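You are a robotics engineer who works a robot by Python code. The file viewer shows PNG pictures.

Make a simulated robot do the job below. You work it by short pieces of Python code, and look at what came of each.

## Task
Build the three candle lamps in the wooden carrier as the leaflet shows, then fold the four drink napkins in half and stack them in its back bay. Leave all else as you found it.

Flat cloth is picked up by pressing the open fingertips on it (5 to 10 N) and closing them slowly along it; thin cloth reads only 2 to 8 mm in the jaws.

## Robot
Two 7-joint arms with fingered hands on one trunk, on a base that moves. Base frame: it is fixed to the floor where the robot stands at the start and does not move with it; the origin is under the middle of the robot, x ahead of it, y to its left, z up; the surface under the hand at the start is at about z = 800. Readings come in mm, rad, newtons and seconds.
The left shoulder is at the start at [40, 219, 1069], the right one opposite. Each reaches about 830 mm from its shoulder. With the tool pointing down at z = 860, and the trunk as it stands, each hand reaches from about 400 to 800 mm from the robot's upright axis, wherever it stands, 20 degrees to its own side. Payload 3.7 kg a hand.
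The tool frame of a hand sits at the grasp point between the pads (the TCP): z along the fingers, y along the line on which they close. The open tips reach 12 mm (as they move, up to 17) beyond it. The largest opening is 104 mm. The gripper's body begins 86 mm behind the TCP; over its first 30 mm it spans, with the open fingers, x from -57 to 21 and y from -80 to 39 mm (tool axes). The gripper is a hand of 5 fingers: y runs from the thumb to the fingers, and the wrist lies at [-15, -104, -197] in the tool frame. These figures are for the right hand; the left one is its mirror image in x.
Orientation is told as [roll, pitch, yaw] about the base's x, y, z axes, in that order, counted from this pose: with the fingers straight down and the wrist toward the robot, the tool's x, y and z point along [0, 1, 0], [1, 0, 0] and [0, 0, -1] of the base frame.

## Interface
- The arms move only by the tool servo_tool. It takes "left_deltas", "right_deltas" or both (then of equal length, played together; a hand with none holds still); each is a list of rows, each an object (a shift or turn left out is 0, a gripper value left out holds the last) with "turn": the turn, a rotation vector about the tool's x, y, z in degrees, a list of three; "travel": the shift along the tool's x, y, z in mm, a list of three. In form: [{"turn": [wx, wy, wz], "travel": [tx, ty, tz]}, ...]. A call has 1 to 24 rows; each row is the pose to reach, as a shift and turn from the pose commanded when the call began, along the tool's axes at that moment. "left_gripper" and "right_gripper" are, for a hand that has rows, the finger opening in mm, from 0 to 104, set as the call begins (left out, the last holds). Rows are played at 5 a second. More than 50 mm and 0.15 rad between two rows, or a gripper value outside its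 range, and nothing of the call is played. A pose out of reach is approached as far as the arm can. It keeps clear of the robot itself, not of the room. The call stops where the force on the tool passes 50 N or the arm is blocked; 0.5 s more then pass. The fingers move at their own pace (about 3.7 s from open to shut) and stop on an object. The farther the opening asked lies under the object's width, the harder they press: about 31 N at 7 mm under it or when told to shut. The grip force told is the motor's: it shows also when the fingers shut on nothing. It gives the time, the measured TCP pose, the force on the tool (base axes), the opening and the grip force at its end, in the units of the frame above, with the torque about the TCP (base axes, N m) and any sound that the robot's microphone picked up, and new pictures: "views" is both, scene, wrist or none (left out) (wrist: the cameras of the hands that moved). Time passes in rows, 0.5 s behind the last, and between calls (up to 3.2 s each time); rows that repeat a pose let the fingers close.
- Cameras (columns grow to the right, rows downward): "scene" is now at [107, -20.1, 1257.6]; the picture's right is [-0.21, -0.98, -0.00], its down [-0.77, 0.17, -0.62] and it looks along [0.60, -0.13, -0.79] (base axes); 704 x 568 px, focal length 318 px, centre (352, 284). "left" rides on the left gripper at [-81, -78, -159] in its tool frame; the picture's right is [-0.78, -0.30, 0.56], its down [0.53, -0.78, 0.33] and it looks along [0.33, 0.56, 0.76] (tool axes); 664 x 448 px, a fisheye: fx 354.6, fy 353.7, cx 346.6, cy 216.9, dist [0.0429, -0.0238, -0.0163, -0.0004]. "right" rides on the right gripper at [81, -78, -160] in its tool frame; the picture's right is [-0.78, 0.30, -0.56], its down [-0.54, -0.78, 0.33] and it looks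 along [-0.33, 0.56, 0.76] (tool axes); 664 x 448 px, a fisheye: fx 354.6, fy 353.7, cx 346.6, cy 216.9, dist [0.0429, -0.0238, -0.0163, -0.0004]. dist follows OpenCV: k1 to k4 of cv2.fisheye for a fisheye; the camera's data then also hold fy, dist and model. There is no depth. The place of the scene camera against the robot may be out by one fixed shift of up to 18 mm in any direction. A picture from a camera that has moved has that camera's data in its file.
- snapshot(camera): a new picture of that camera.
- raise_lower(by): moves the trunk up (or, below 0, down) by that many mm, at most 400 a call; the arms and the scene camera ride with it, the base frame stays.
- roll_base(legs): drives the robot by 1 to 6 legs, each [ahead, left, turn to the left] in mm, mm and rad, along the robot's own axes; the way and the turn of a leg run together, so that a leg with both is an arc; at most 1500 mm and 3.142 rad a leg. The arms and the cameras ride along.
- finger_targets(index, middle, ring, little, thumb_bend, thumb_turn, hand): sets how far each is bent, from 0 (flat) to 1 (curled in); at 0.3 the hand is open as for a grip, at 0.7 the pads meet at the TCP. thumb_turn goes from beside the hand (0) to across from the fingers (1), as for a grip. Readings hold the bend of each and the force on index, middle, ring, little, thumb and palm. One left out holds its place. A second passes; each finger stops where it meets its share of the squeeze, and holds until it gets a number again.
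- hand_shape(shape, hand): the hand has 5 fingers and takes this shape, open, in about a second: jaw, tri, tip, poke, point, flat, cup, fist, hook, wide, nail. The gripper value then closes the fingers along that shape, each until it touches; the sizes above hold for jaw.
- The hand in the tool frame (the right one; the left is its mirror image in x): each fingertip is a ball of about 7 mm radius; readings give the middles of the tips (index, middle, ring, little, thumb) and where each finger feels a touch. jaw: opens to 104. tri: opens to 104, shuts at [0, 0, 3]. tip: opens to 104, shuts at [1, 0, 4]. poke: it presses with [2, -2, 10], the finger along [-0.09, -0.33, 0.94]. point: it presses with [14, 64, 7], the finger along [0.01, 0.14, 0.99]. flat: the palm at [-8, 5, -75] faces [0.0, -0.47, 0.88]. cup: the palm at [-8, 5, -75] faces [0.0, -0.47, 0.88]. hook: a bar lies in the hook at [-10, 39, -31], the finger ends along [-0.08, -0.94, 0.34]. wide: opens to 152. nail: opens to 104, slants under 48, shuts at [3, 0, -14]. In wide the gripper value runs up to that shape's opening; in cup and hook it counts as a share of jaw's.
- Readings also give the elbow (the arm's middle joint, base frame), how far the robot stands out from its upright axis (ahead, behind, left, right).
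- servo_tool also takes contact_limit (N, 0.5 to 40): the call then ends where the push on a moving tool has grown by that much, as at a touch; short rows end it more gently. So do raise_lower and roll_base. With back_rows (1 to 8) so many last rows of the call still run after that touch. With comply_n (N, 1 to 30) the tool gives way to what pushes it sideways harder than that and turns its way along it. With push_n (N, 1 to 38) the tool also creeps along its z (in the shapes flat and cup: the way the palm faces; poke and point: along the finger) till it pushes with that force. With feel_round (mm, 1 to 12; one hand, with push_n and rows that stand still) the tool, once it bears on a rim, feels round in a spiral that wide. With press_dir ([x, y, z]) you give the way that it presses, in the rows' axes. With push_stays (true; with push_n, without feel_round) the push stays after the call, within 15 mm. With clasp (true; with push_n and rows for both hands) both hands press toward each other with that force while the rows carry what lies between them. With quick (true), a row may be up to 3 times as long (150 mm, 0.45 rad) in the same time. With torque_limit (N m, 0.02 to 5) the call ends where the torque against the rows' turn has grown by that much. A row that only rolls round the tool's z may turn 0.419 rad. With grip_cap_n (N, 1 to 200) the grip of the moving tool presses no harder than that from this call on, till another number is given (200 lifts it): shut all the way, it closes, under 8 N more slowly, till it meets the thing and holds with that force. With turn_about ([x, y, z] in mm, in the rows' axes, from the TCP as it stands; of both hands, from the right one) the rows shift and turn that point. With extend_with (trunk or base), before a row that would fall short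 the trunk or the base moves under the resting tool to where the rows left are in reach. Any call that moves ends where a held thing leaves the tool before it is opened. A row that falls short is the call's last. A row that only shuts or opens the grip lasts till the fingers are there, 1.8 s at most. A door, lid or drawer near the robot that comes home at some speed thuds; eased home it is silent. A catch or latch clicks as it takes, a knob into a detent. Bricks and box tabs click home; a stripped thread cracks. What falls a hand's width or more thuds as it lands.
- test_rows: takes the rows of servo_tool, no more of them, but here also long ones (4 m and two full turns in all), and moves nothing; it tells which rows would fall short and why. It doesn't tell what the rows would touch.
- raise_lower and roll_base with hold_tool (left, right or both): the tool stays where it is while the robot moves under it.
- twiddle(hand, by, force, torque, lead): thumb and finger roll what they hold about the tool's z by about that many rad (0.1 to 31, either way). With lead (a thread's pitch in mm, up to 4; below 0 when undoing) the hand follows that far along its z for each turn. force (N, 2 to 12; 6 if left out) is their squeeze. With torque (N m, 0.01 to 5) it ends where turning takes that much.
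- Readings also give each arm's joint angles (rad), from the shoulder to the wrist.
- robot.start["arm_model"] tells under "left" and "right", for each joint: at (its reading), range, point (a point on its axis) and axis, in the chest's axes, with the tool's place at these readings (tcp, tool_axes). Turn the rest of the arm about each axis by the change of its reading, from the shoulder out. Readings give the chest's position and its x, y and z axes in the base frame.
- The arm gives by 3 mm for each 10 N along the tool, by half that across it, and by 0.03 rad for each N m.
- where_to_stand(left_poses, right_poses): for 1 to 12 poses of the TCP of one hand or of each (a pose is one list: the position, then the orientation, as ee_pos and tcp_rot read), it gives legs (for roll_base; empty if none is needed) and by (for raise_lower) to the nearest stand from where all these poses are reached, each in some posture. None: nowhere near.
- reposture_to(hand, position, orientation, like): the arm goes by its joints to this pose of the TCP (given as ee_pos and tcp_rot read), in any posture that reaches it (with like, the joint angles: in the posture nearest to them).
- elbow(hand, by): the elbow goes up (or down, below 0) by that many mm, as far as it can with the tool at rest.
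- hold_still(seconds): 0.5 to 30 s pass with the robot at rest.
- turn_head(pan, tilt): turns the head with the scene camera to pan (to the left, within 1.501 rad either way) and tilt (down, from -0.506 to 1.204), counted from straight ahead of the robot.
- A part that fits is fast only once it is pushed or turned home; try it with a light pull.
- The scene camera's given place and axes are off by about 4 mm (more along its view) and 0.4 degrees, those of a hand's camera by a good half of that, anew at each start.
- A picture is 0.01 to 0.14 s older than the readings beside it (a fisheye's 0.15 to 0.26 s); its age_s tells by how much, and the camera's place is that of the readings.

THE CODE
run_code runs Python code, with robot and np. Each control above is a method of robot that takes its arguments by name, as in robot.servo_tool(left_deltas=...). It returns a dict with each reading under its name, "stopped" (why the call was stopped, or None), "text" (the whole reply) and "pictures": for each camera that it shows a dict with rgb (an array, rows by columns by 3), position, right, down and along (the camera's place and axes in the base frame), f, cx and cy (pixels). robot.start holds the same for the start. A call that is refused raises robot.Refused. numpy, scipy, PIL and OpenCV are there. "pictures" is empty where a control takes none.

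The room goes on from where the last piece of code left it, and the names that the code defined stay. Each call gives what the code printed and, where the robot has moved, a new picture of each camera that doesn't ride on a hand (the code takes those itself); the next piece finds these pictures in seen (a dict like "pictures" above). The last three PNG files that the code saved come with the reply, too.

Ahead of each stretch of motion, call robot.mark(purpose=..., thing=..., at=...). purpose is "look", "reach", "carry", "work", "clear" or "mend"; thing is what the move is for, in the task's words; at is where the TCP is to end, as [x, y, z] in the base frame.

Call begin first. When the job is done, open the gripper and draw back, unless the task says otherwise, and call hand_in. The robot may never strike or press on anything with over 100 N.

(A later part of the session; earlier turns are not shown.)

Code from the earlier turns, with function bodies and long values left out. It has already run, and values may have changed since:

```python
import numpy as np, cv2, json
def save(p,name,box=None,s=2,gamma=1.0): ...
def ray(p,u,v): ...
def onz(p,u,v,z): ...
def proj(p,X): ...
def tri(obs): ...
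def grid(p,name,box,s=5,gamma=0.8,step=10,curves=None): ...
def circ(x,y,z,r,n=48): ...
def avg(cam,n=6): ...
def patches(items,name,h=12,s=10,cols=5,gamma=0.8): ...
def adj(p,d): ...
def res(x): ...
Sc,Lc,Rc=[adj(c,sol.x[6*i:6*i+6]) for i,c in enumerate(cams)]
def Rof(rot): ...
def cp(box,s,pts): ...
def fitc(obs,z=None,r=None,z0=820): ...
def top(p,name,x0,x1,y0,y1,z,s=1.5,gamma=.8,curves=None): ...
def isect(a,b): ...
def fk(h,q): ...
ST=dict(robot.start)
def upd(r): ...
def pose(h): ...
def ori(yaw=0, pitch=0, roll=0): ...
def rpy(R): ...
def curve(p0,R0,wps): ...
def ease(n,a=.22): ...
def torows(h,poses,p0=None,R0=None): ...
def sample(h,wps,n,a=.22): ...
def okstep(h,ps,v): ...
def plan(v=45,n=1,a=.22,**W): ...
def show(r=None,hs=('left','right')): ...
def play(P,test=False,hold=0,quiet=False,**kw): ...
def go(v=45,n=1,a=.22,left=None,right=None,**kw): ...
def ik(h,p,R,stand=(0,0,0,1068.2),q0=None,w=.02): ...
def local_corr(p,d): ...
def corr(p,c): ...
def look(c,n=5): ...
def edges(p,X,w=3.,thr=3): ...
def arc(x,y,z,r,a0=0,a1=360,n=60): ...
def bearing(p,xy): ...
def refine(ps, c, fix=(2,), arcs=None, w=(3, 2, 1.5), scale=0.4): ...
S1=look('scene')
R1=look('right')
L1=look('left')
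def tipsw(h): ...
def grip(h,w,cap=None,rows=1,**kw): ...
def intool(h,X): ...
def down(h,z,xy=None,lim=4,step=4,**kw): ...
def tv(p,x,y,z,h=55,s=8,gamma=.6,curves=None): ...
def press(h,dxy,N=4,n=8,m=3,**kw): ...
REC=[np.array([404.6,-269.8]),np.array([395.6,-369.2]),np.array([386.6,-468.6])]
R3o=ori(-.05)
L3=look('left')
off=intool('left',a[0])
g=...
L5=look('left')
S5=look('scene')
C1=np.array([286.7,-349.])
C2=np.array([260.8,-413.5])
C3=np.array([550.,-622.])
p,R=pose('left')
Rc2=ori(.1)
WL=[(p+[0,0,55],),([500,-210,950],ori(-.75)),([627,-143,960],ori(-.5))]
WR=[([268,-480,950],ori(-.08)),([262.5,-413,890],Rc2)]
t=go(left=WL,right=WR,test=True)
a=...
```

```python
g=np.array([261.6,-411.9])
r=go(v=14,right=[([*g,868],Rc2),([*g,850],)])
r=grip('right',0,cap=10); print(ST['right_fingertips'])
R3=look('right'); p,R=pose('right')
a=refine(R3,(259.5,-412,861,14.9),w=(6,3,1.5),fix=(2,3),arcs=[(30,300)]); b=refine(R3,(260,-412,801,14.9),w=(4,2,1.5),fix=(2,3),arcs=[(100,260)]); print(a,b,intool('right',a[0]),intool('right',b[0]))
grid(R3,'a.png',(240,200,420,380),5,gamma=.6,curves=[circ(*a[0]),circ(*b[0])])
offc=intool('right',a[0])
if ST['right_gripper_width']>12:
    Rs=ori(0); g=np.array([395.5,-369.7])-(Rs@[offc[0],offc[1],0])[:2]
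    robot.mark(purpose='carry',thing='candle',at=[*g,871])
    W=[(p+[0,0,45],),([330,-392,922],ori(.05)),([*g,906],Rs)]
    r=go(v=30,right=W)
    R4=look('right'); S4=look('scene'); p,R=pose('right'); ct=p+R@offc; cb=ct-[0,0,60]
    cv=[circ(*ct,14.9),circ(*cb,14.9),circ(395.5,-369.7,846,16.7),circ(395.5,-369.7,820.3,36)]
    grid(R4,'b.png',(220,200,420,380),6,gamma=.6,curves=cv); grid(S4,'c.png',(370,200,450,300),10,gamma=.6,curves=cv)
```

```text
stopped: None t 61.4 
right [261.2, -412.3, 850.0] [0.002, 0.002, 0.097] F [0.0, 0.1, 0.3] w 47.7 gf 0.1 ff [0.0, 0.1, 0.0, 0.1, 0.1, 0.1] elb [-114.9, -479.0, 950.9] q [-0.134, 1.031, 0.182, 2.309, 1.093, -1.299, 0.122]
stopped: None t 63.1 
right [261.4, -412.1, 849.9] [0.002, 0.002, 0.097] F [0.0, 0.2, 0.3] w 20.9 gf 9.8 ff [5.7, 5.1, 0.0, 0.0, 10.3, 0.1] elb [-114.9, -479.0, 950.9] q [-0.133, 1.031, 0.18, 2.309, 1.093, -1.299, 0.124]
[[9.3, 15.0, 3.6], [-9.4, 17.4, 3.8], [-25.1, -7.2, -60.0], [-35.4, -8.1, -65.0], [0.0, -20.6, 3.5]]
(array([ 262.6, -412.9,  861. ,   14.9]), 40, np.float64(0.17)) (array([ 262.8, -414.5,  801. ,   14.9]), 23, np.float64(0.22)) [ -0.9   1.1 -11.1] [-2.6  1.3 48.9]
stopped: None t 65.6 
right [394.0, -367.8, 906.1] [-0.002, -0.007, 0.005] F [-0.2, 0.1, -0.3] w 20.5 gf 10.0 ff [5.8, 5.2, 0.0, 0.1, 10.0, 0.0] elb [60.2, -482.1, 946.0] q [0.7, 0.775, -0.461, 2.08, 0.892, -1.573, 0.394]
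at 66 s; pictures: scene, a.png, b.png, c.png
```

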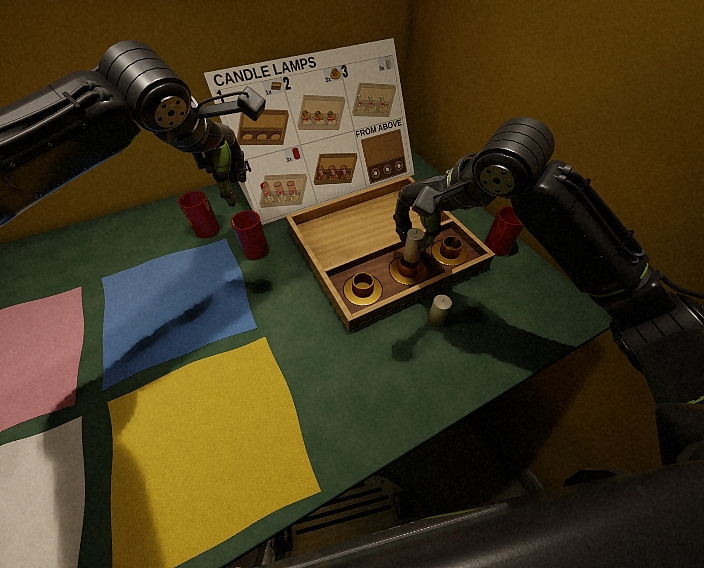

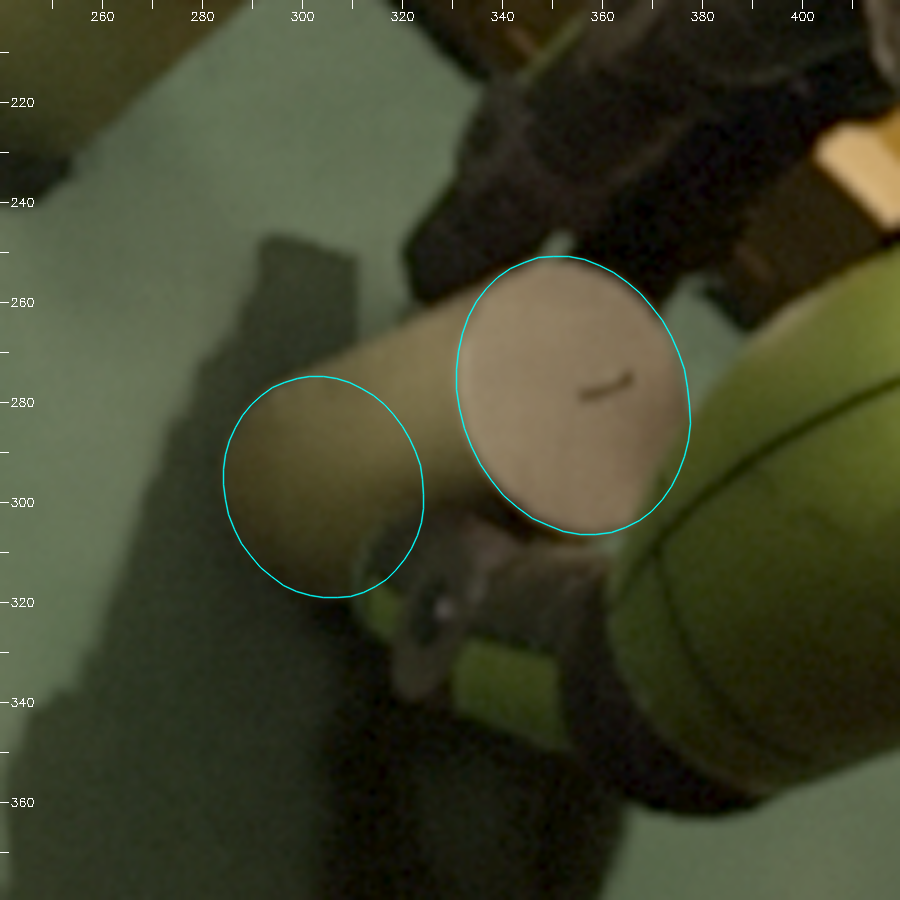

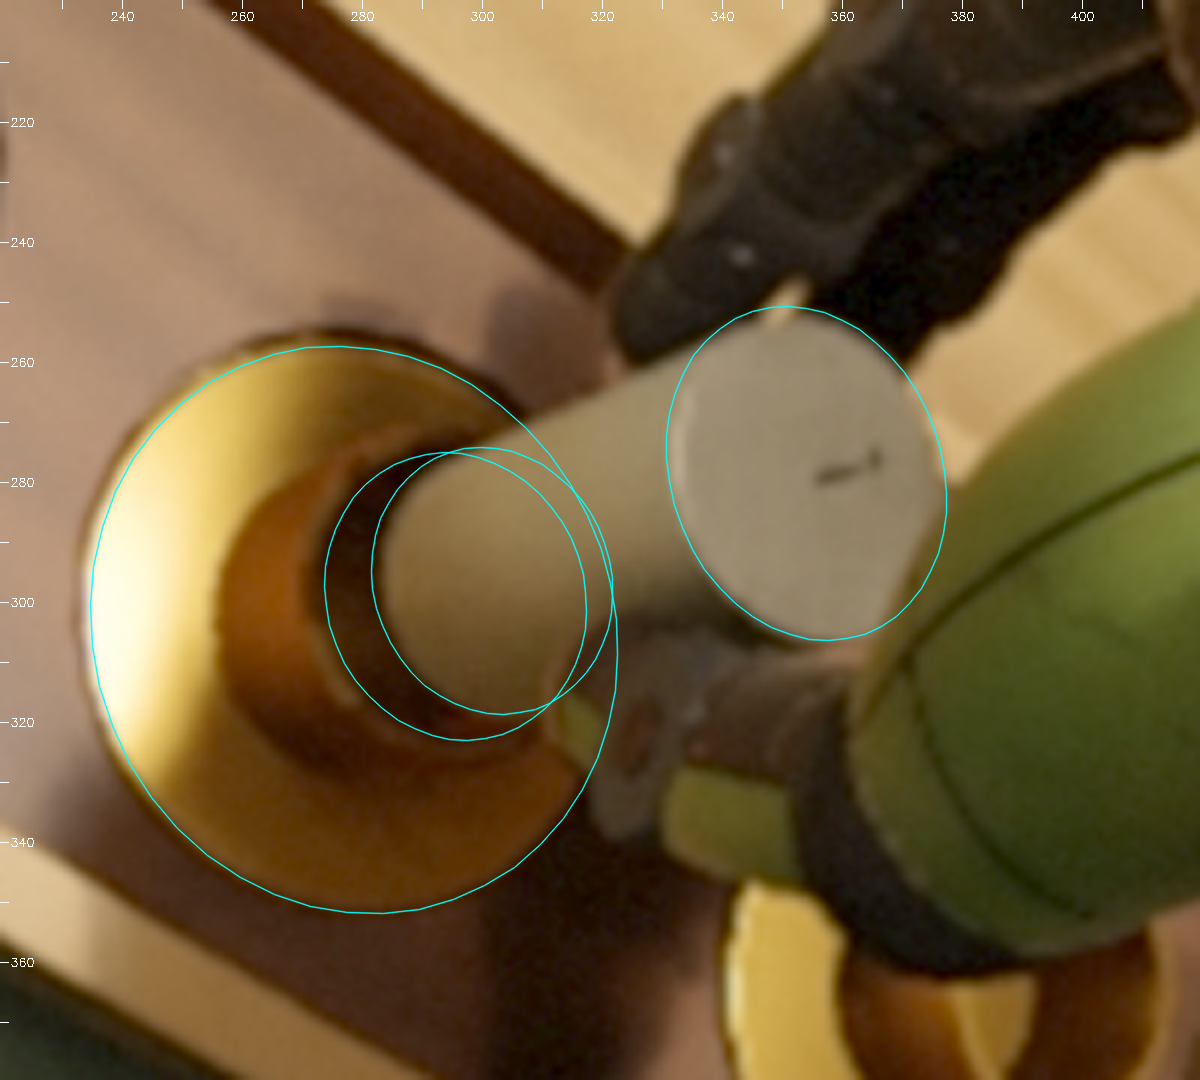

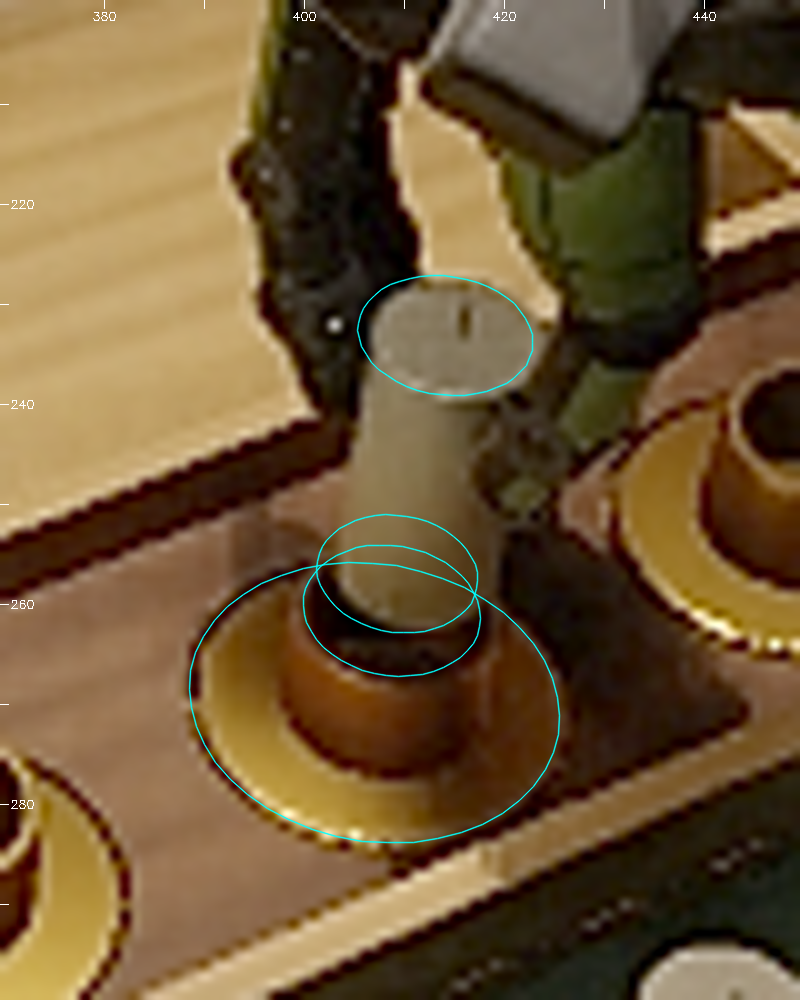

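```python
def candle_align(h,pic,xy,cb):
    a=refine(pic,(*cb,14.9),w=(4,2,1.5),fix=(2,3),arcs=[(95,265)])
    b=refine(pic,(*xy,820.3,36),w=(4,2,1.5),fix=(2,3),arcs=[(70,290)])
    c=refine(pic,(*b[0][:2],820.5,19.2),w=(3,2,1.5),fix=(2,3),arcs=[(100,260)])
    d=refine(pic,(*b[0][:2],846,16.7),w=(2,1.5),fix=(2,3),arcs=[(90,270)])
    print('foot',a,'base',b,'socket foot',c,'rim',d)
    return a[0],b[0],c[0],d[0]
a,b,c,d=candle_align('right',R4,(395.5,-369.),cb+[0,-1.5,0])
grid(R4,'a.png',(220,230,380,370),7,gamma=.55,curves=[circ(*x) for x in(a,b,c,d)])
```

```text
foot (array([ 395.1, -369.9,  857.2,   14.9]), 28, np.float64(0.16)) base (array([ 395.6, -368.9,  820.3,   36. ]), 35, np.float64(0.17)) socket foot (array([ 394.4, -368.6,  820.5,   19.2]), 25, np.float64(0.35)) rim (array([ 395.1, -368.6,  846. ,   16.7]), 26, np.float64(0.2))
at 66 s; pictures: a.png
```

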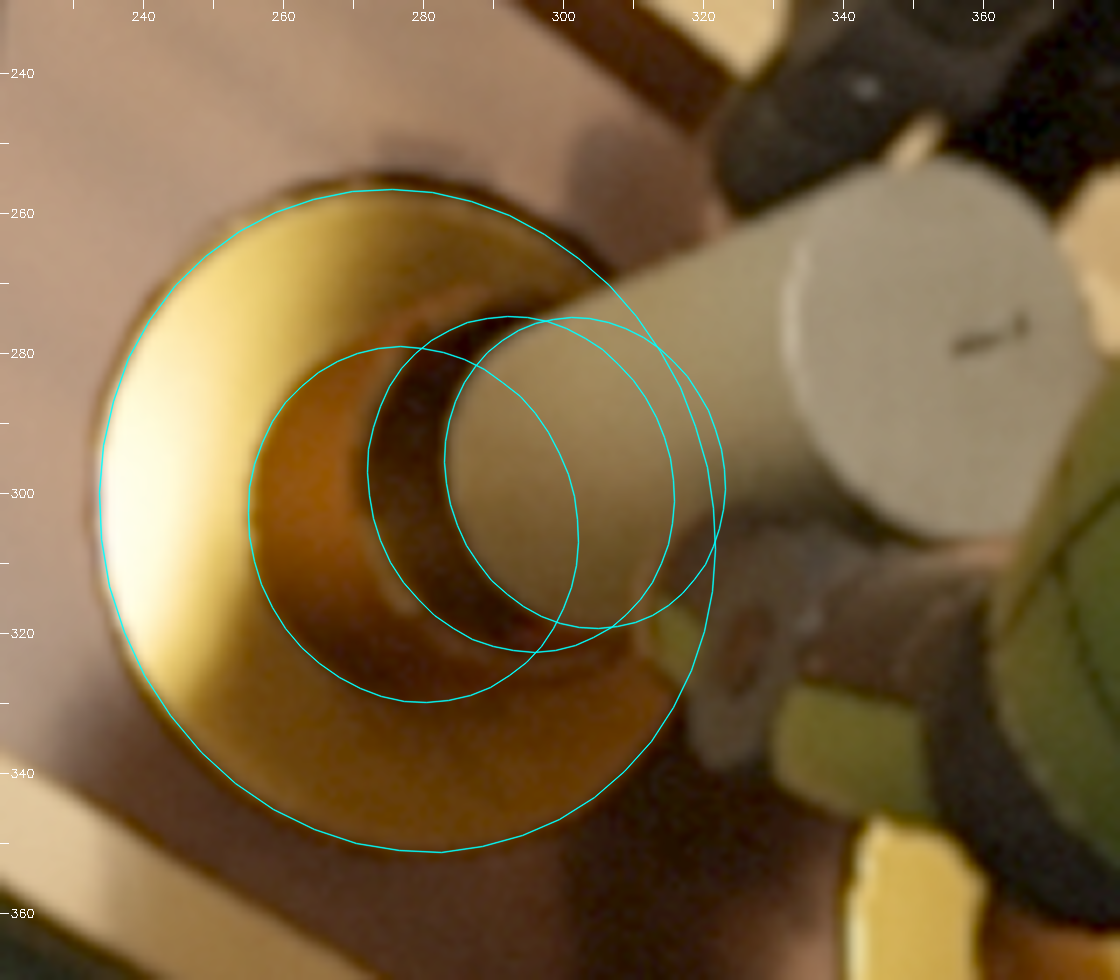

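```python
p,R=pose('right')
r=down('right',864,p[:2]+[.2,1.2],lim=4,step=4.5)
print(ST['right_wrist_torque'])
R5=look('right'); S5=look('scene')
grid(R5,'a.png',(220,200,420,380),4,gamma=.6); grid(S5,'b.png',(370,200,450,300),8,gamma=.6)
```

```text
stopped: stopped in row 10 (right hand): the force on the tool changed by as much as was asked; the commanded pose now lies on the row's line, as far along as the tool got t 68.2 
right [394.7, -366.2, 871.9] [-0.002, -0.008, 0.005] F [-0.1, 0.3, 1.4] w 20.5 gf 10.2 ff [5.0, 4.7, 0.0, 0.0, 10.2, 0.0] elb [45.8, -477.1, 933.1] q [0.614, 0.778, -0.482, 2.07, 0.833, -1.485, 0.382]
[0.0, 0.03, 0.01]
at 68 s; pictures: scene, a.png, b.png
```

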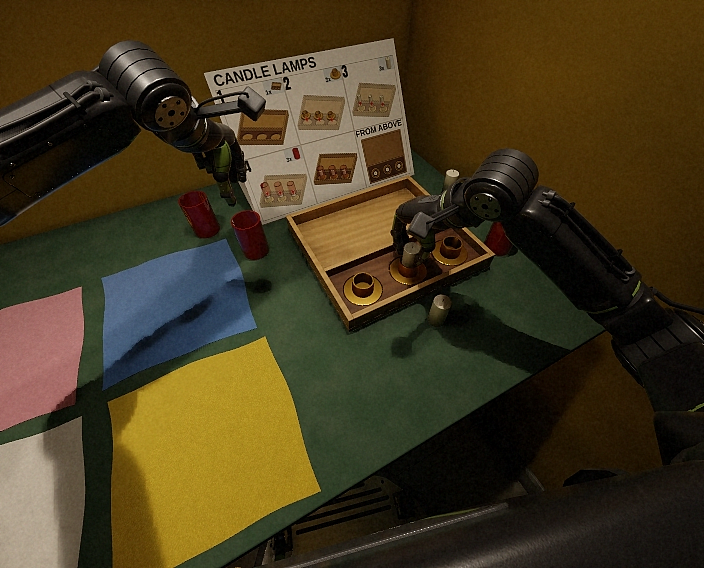

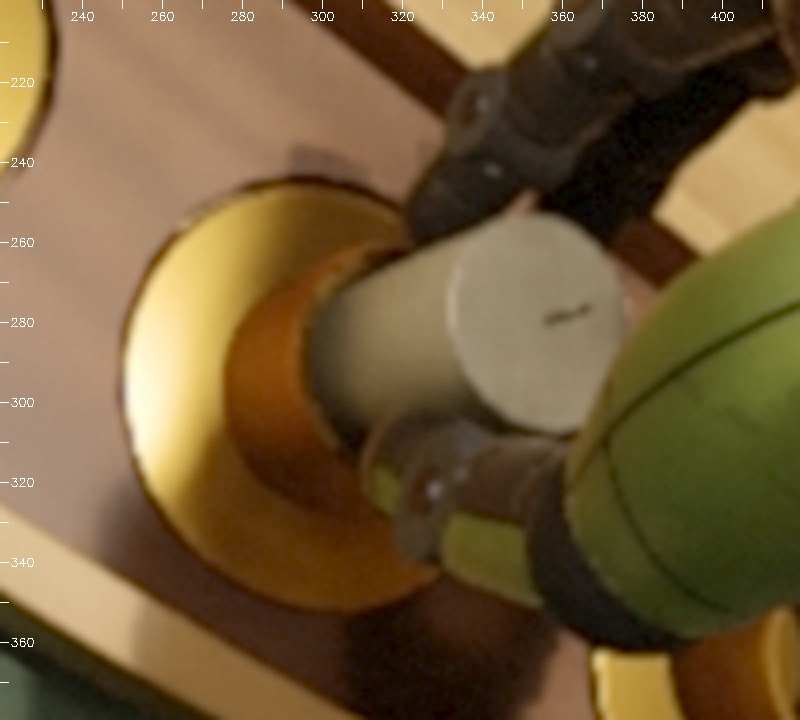

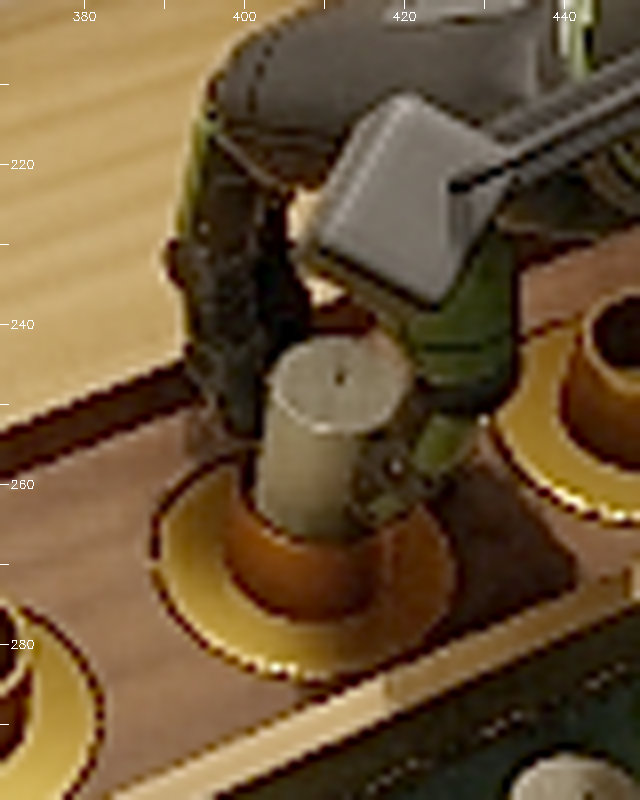

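```python
robot.mark(purpose='clear',thing='candle',at=[395,-366,912])
r=grip('right',46)
Rc1=ori(.25); g=np.array([287.2,-348.2])
robot.mark(purpose='reach',thing='candle',at=[*g,850])
p,R=pose('right')
W=[(p+[0,0,42],),([340,-357,925],ori(.15)),([*g,892],Rc1),([*g,850],)]
t=go(v=28,right=W,test=True)
if 'fall short' not in t['text']:
    r=go(v=28,right=W)
    R2=look('right'); a=refine(R2,(286.7,-348.7,861,14.9),w=(6,3,1.5),fix=(2,3),arcs=[(30,300)]); print(a,intool('right',a[0]))
    if np.abs(intool('right',a[0])[:2]).max()<4.5:
        r=grip('right',0,cap=10); print(ST['right_fingertips'])
        R3=look('right'); p,R=pose('right')
        a=refine(R3,a[0],w=(6,3,1.5),fix=(2,3),arcs=[(30,300)]); b=refine(R3,(*a[0][:2],801,14.9),w=(4,2,1.5),fix=(2,3),arcs=[(100,260)]); offc=intool('right',b[0]); print(intool('right',a[0]),offc)
        Rs=ori(.1); g=np.array([404.8,-268.8])-(Rs@[offc[0],offc[1],0])[:2]
        robot.mark(purpose='carry',thing='candle',at=[*g,872])
        r=go(v=30,right=[(p+[0,0,45],),([345,-305,922],ori(.15)),([*g,905],Rs)])
        R4=look('right'); p,R=pose('right')
        a,b,c,d=candle_align('right',R4,(404.8,-268.8),p+R@offc)
        grid(R4,'a.png',(220,220,400,370),6,gamma=.55,curves=[circ(*x) for x in(a,b,c,d)])
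```

```text
stopped: None t 69.7 
right [394.6, -366.5, 871.5] [-0.003, -0.007, 0.005] F [0.2, -0.2, 0.2] w 45.3 gf 0.0 ff [0.0, 0.1, 0.0, 0.0, 0.1, 0.0] elb [45.8, -477.1, 933.1] q [0.613, 0.778, -0.482, 2.072, 0.831, -1.485, 0.382]
12 rows: every row is in reach
right fingertips at the last pose, as now bent (base frame): [[314.0, -333.0, 846.0], [318.0, -350.0, 846.0], [287.0, -374.0, 906.0], [288.0, -386.0, 913.0], [257.0, -356.0, 847.0]]
stopped: None t 72.5 
right [287.1, -348.4, 850.3] [0.0, 0.004, 0.243] F [0.0, 0.0, 0.4] w 45.3 gf 0.2 ff [0.1, 0.1, 0.0, 0.1, 0.0, 0.1] elb [-67.2, -492.0, 951.0] q [0.173, 1.028, -0.201, 2.356, 1.038, -1.311, 0.208]
(array([ 284.5, -346.4,  861. ,   14.9]), 41, np.float64(0.24)) [  2.6  -2.1 -10.7]
stopped: None t 74.2 
right [286.9, -348.1, 850.6] [0.0, 0.004, 0.243] F [-0.3, 0.1, 1.1] w 21.1 gf 8.1 ff [5.5, 2.5, 0.0, 0.1, 8.2, 0.0] elb [-67.2, -492.0, 951.0] q [0.173, 1.028, -0.199, 2.356, 1.038, -1.311, 0.209]
[[8.9, 15.6, 5.4], [-8.6, 17.6, 3.1], [-25.7, -7.1, -59.8], [-36.2, -6.9, -65.6], [-0.7, -20.5, 3.2]]
[  0.1   0.6 -10.4] [-2.   0.8 49.6]
stopped: None t 77.3 
right [403.4, -267.1, 904.7] [0.0, -0.004, 0.108] F [0.2, 0.0, -0.3] w 18.0 gf 10.0 ff [6.8, 3.1, 0.1, 0.0, 10.4, 0.1] elb [116.0, -447.9, 932.9] q [0.792, 0.583, -0.651, 2.155, 0.787, -1.67, 0.525]
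foot (array([ 403.5, -268.2,  855.1,   14.9]), 28, np.float64(0.02)) base (array([ 404.3, -269.1,  820.3,   36. ]), 36, np.float64(0.18)) socket foot (array([ 403.6, -268.4,  820.5,   19.2]), 26, np.float64(0.14)) rim (array([ 404.3, -269. ,  846. ,   16.7]), 25, np.float64(0.1))
at 77 s; pictures: scene, a.png
```

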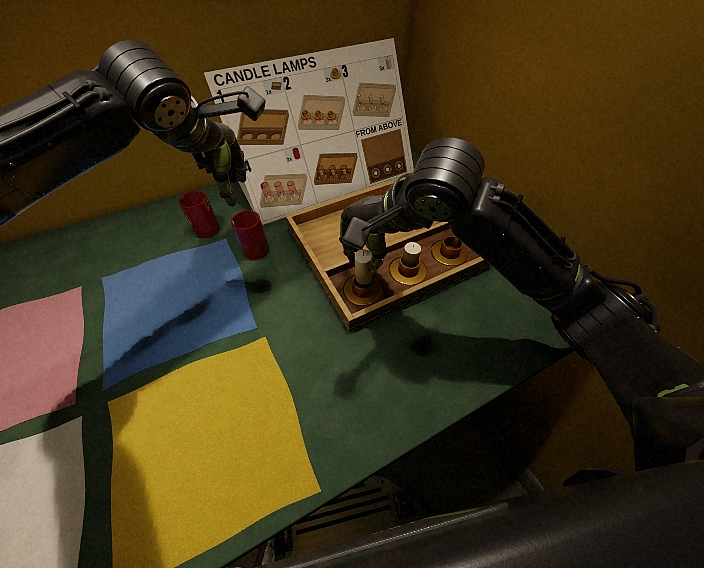

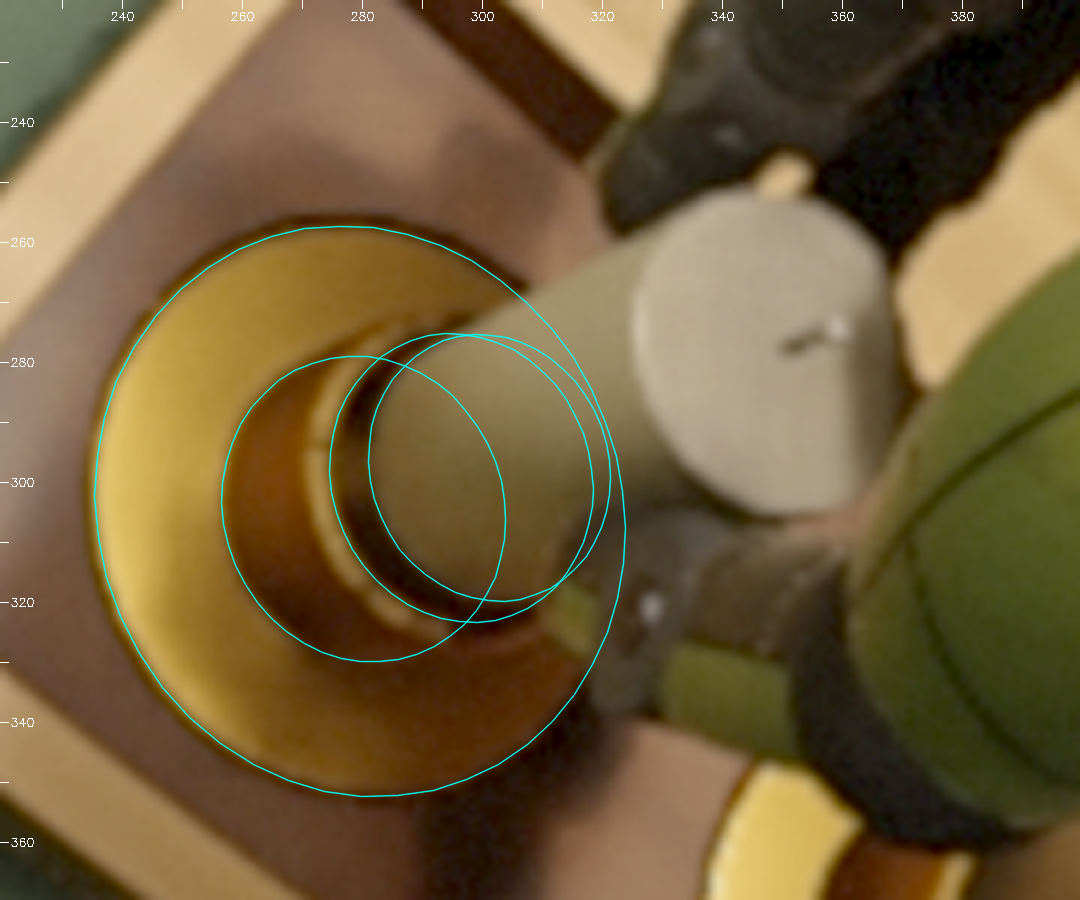

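```python
p,R=pose('right')
r=down('right',864,p[:2]+[.6,-1.1],lim=4,step=4.5)
print(ST['right_wrist_torque'])
R5=look('right'); S5=look('scene')
grid(R5,'a.png',(220,200,420,380),4,gamma=.6); grid(S5,'b.png',(325,220,445,320),7,gamma=.6)
```

```text
stopped: stopped in row 10 (right hand): the force on the tool changed by as much as was asked; the commanded pose now lies on the row's line, as far along as the tool got t 79.8 
right [404.1, -268.1, 873.0] [0.0, -0.004, 0.108] F [-0.3, 0.1, 1.2] w 18.5 gf 10.1 ff [8.3, 3.4, 0.0, 0.0, 11.5, 0.1] elb [99.9, -446.1, 919.9] q [0.717, 0.6, -0.677, 2.142, 0.728, -1.588, 0.508]
[-0.01, 0.0, 0.0]
at 80 s; pictures: scene, a.png, b.png
```

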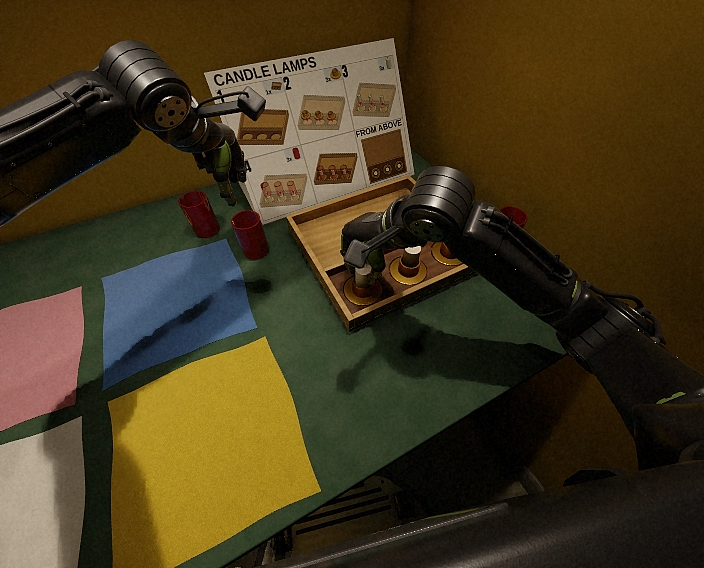

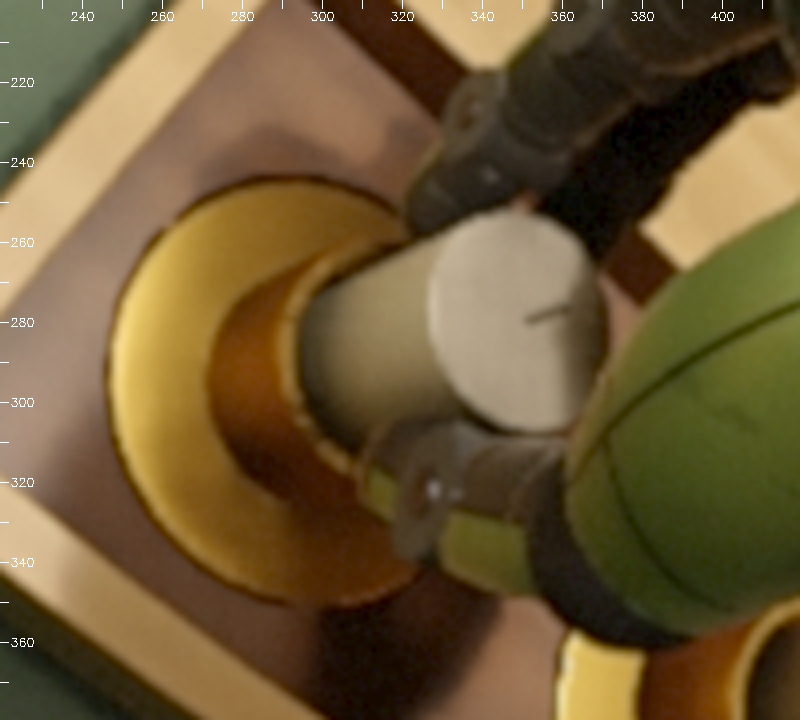

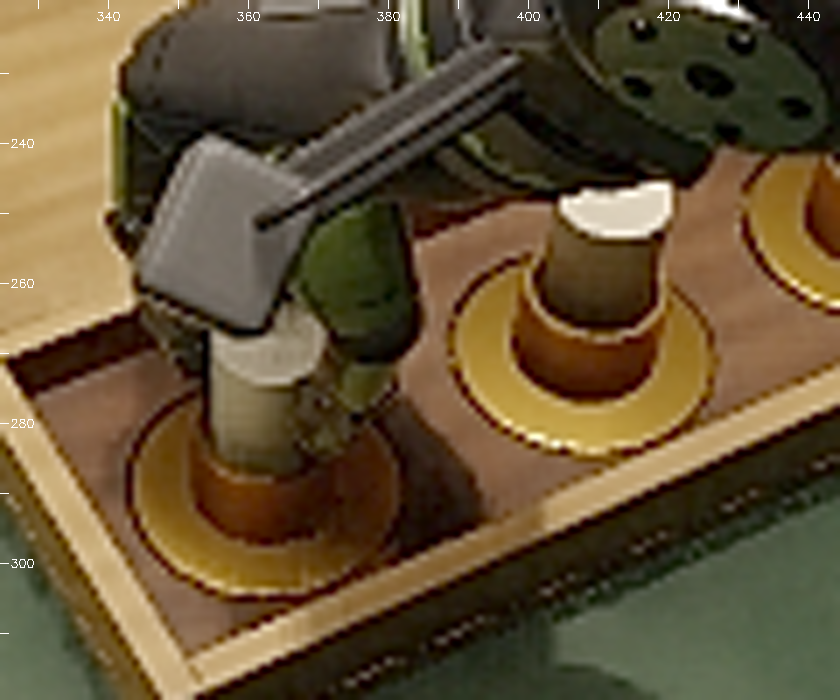

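```python
grid(S1,'a.png',(360,0,480,180),5,gamma=.55); grid(R1,'b.png',(340,0,540,200),4,gamma=.55); grid(L1,'c.png',(464,0,664,150),4,gamma=.55)
print([onz(R1,u,v,801).round() for u,v in[(397,100),(396,250),(388,440)]],[onz(S1,u,v,801).round() for u,v in[(419,154),(616,322)]])
for yaw,roll in[(-.1,-.27),(-.25,-.27)]:
    print(ik('right',[551,-623,850],ori(yaw,0,roll),(18,-3.5,-.352,1112)))
```

```text
[array([ 717., -679.,  801.]), array([ 434., -654.,  801.]), array([ 191., -634.,  801.])] [array([ 730., -685.,  801.]), array([ 107., -619.,  801.])]
{'err': 0.0, 'q': array([ 1.19,  0.5 , -0.67,  0.65,  0.78, -1.  , -0.39]), 'elbow': array([ 188., -447., 1023.]), 'wrist': array([ 451., -575., 1044.])}
{'err': 0.0, 'q': array([ 1.2 ,  0.49, -0.72,  0.67,  0.67, -1.01, -0.16]), 'elbow': array([ 191., -444., 1023.]), 'wrist': array([ 459., -560., 1044.])}
at 80 s; pictures: a.png, b.png, c.png
```

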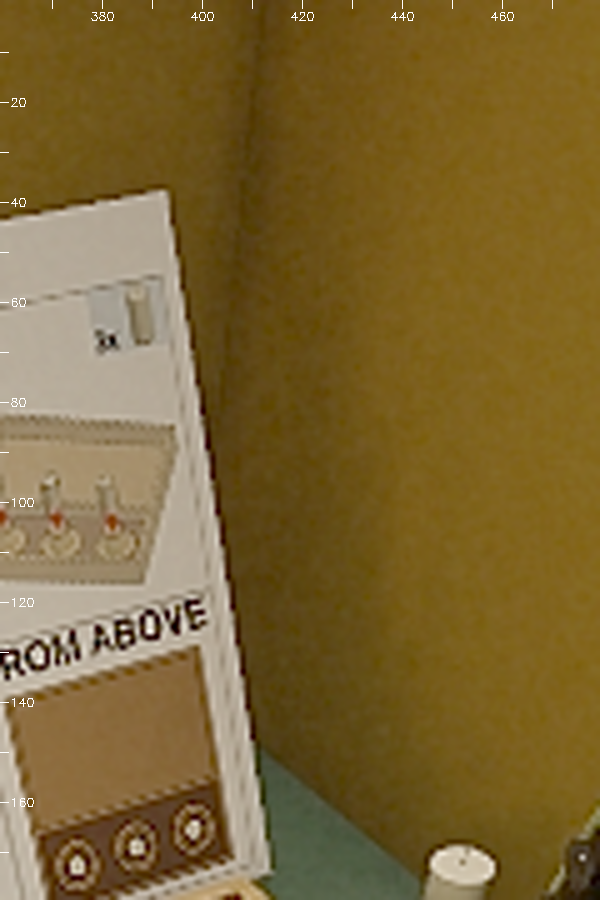

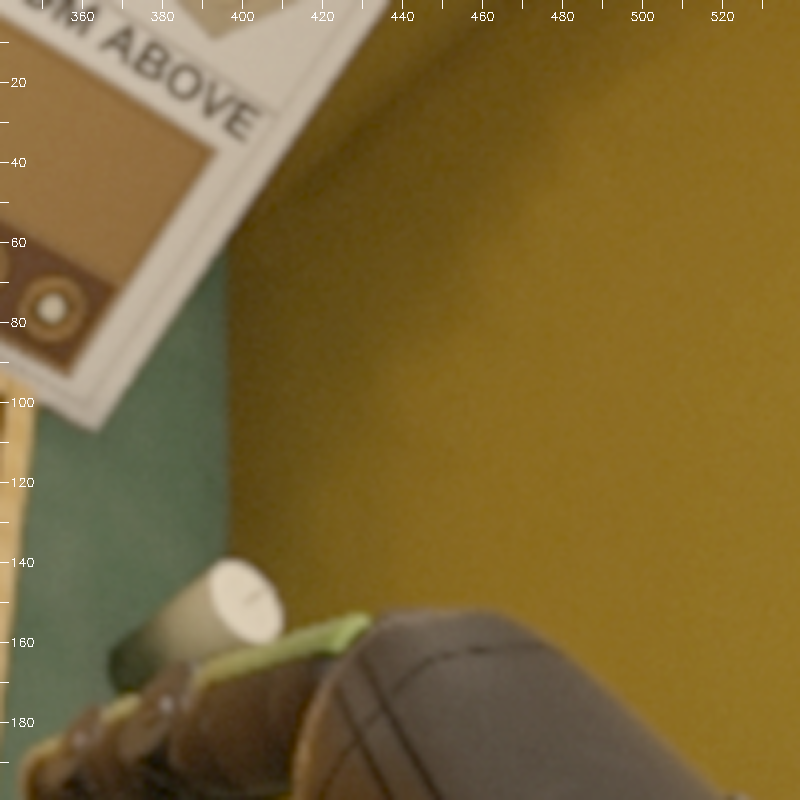

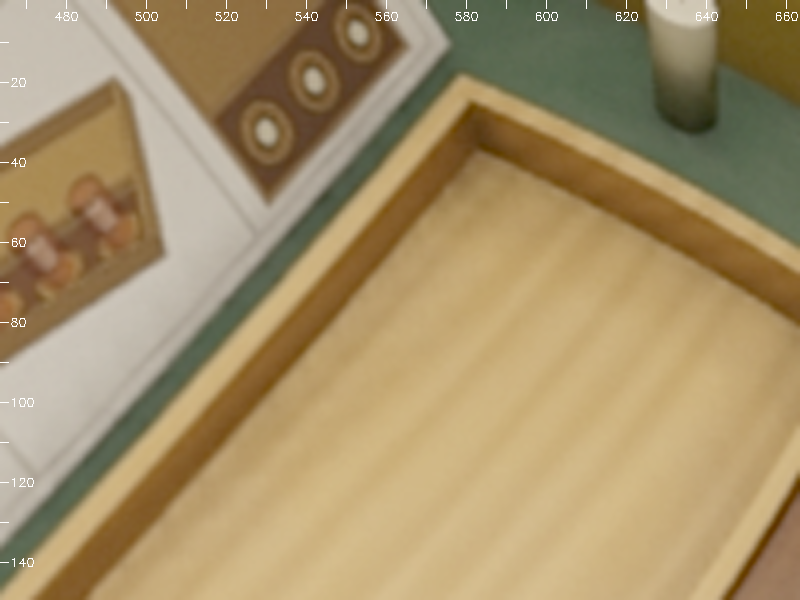

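```python
print(isect((S1,411.5,10),(R1,445,13)),isect((S1,406,60),(R1,425,32)),isect((Sc,588,8),(R1,445,13)))
Rc3=ori(-.2,0,-.27)
p,R=pose('right')
W=[(p+[0,0,45],),([470,-430,945],ori(-.05,0,-.1)),([546,-600,920],Rc3),([551,-619,890],)]
t=go(v=40,right=W+[([551,-622,851],)],test=True)
```

```text
[ 830.11 -683.52] [ 835.85 -688.48] [ 847.78 -694.17]
19 rows: every row is in reach
right fingertips at the last pose, as now bent (base frame): [[566.0, -618.0, 844.0], [563.0, -635.0, 849.0], [545.0, -628.0, 921.0], [542.0, -638.0, 928.0], [528.0, -619.0, 848.0]]
at 80 s; pictures: scene
```

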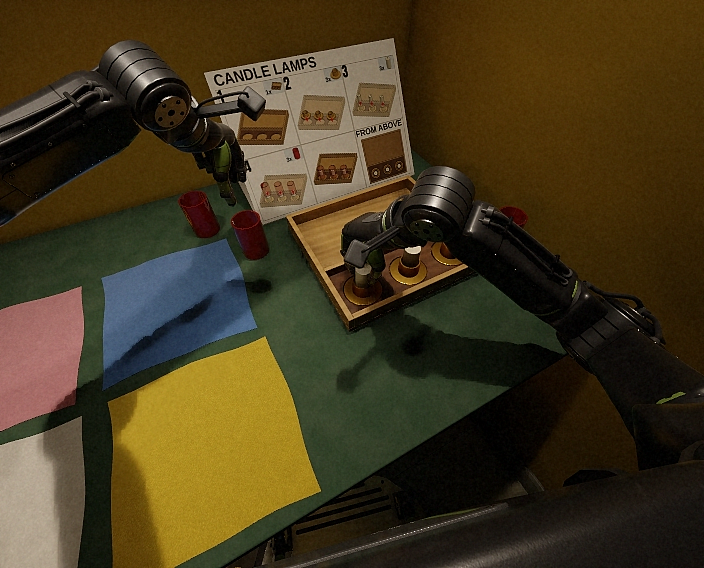

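```python
Rc3=ori(-.1,0,-.45)
robot.mark(purpose='clear',thing='candle',at=[404,-268,918])
r=grip('right',44)
robot.mark(purpose='reach',thing='candle',at=[551,-622,850])
p,R=pose('right')
W=[(p+[0,0,45],),([465,-420,945],ori(-.03,0,-.17)),([545,-585,922],Rc3),([550,-612,893],)]
t=go(v=40,right=W+[([551,-622,851],)],test=True)
if 'fall short' not in t['text']:
    r=go(v=40,right=W)
    R2=look('right'); S2=look('scene')
    a=refine(R2,(*C3,861,14.9),w=(8,4,2),fix=(2,3)); b=refine(R2,(*C3,801,14.9),w=(6,3,2),fix=(2,3),arcs=[(100,260)]); print(a,b,refine(S2,(*C3,861,14.9),fix=(2,3)))
    grid(R2,'a.png',(160,130,460,400),4,gamma=.6,curves=[circ(*a[0]),circ(*b[0])]+[t[None] for t in tipsw('right')])
    grid(S2,'b.png',(400,80,560,240),6,gamma=.6,curves=[circ(*a[0])]+[t[None] for t in tipsw('right')])
```

```text
stopped: None t 81.1 
right [404.1, -268.0, 872.6] [0.0, -0.004, 0.108] F [0.0, 0.1, 0.2] w 45.5 gf 0.0 ff [0.1, 0.0, 0.0, 0.0, 0.0, 0.0] elb [99.9, -446.1, 919.9] q [0.716, 0.6, -0.677, 2.143, 0.728, -1.588, 0.508]
19 rows: every row is in reach
right fingertips at the last pose, as now bent (base frame): [[579.0, -619.0, 844.0], [577.0, -635.0, 852.0], [543.0, -619.0, 914.0], [542.0, -627.0, 925.0], [519.0, -620.0, 849.0]]
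stopped: None t 85.9 
right [548.9, -612.1, 893.6] [-0.447, 0.003, -0.1] F [-1.2, -0.2, 0.3] w 45.5 gf 0.0 ff [0.0, 0.0, 0.0, 0.2, 0.1, 0.0] elb [171.9, -459.0, 1017.0] q [1.166, 0.553, -0.721, 0.955, 0.585, -1.134, -0.213]
(array([ 545.5, -618.5,  861. ,   14.9]), 39, np.float64(0.33)) (array([ 547.2, -621.9,  801. ,   14.9]), 20, np.float64(0.35)) (array([ 547.9, -623.9,  861. ,   14.9]), 59, np.float64(1.03))
at 86 s; pictures: scene, a.png, b.png
```

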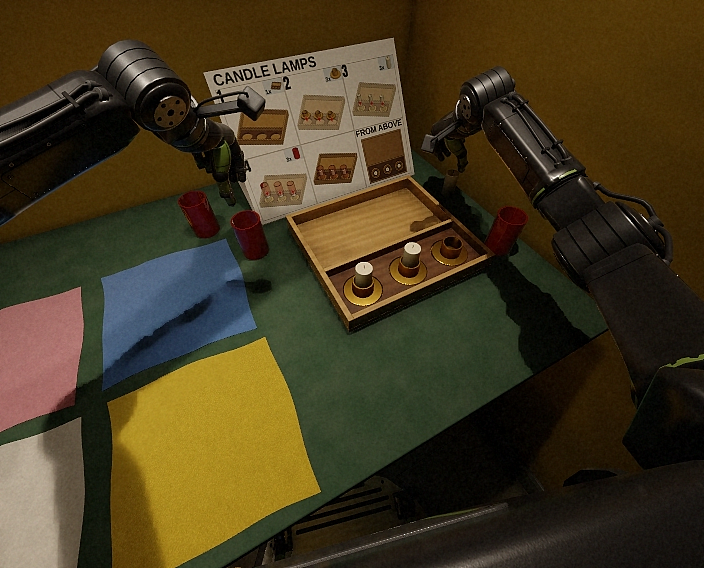

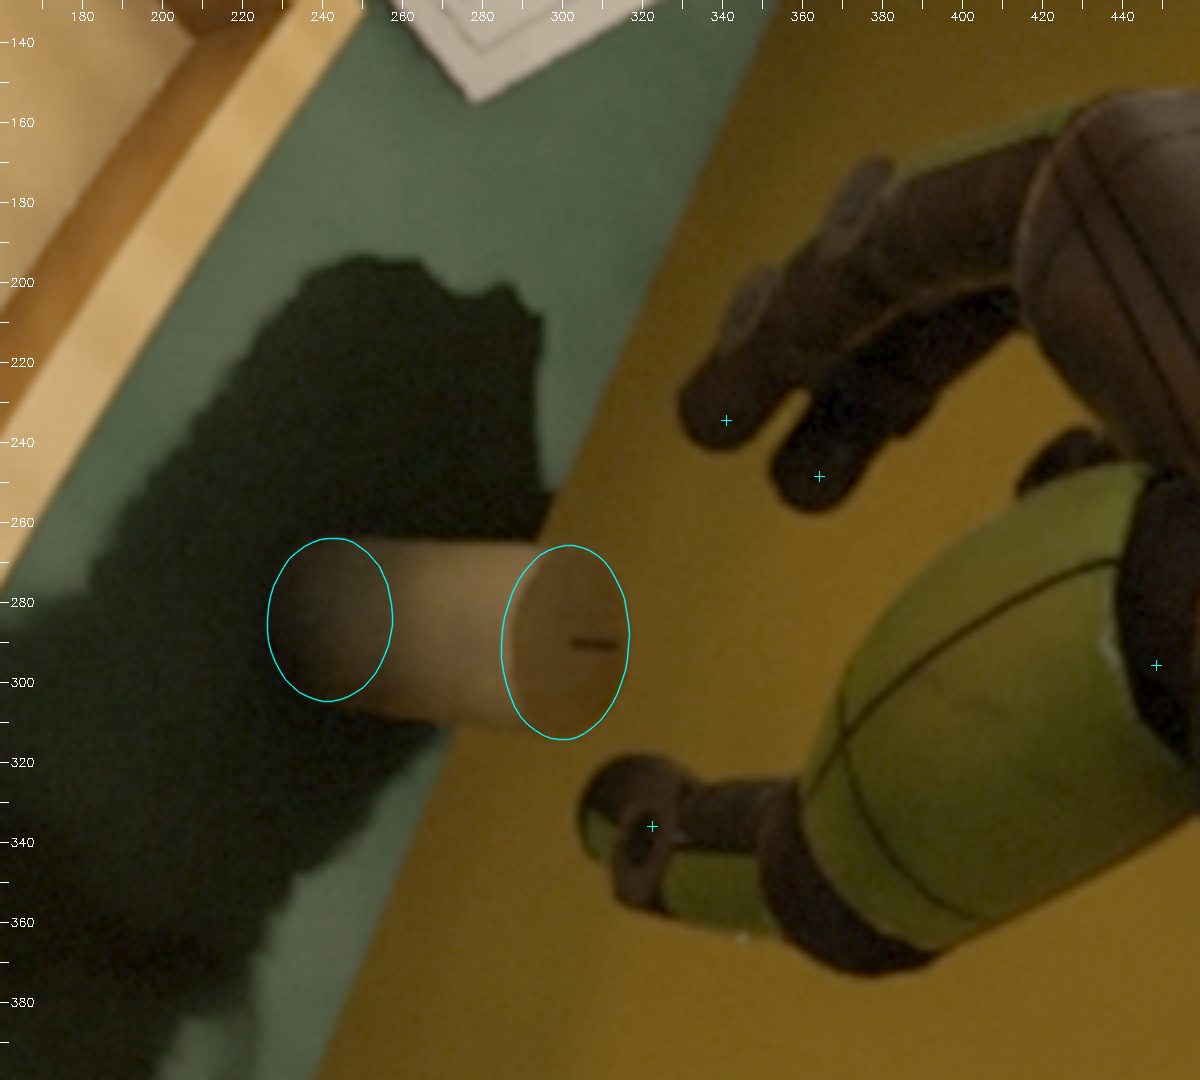

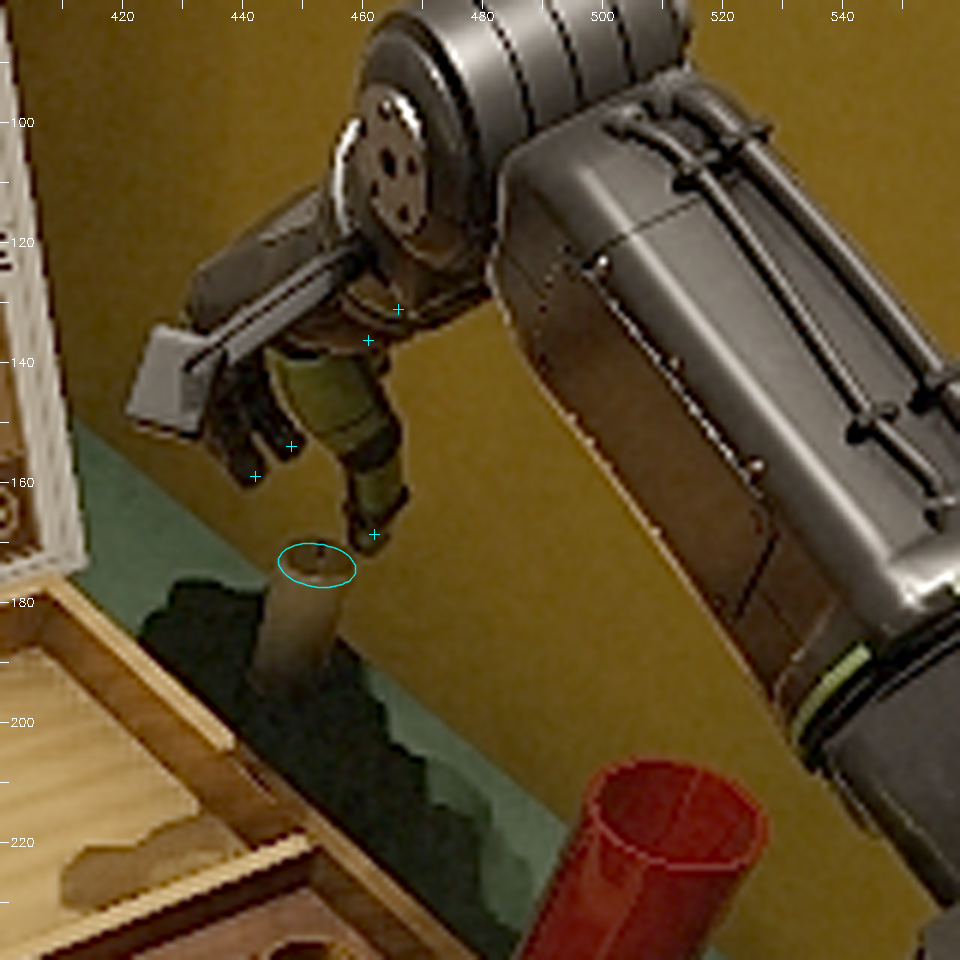

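```python
g=np.array([547.3,-620.8,848.5])
r=go(v=6,a=0,right=[([547.5,-619,872],Rc3),(g,)],contact_limit=5)
R2=look('right'); p,R=pose('right')
a=refine(R2,(547.3,-622,861,14.9),w=(5,3,2),fix=(2,3),arcs=[(30,300)]); b=refine(R2,(547.3,-622,801,14.9),w=(4,3,2),fix=(2,3),arcs=[(100,260)]); print(a,b,tipsw('right')[[0,1,4]])
grid(R2,'a.png',(200,180,440,380),4,gamma=.55,curves=[circ(*a[0]),circ(*b[0])]+[t[None] for t in tipsw('right')])
```

```text
stopped: None t 88.2 
right [546.7, -621.1, 848.2] [-0.457, 0.002, -0.101] F [-1.2, -0.2, 0.5] w 45.5 gf 0.0 ff [0.0, 0.0, 0.1, 0.1, 0.1, 0.0] elb [167.9, -454.1, 1000.0] q [1.101, 0.543, -0.723, 0.899, 0.562, -1.025, -0.216]
(array([ 544.5, -618.6,  861. ,   14.9]), 32, np.float64(0.34)) (array([ 545.8, -621. ,  801. ,   14.9]), 22, np.float64(0.39)) [[ 575.78 -617.66  840.45]
 [ 575.17 -633.78  848.03]
 [ 515.64 -620.05  846.06]]
at 88 s; pictures: scene, a.png
```

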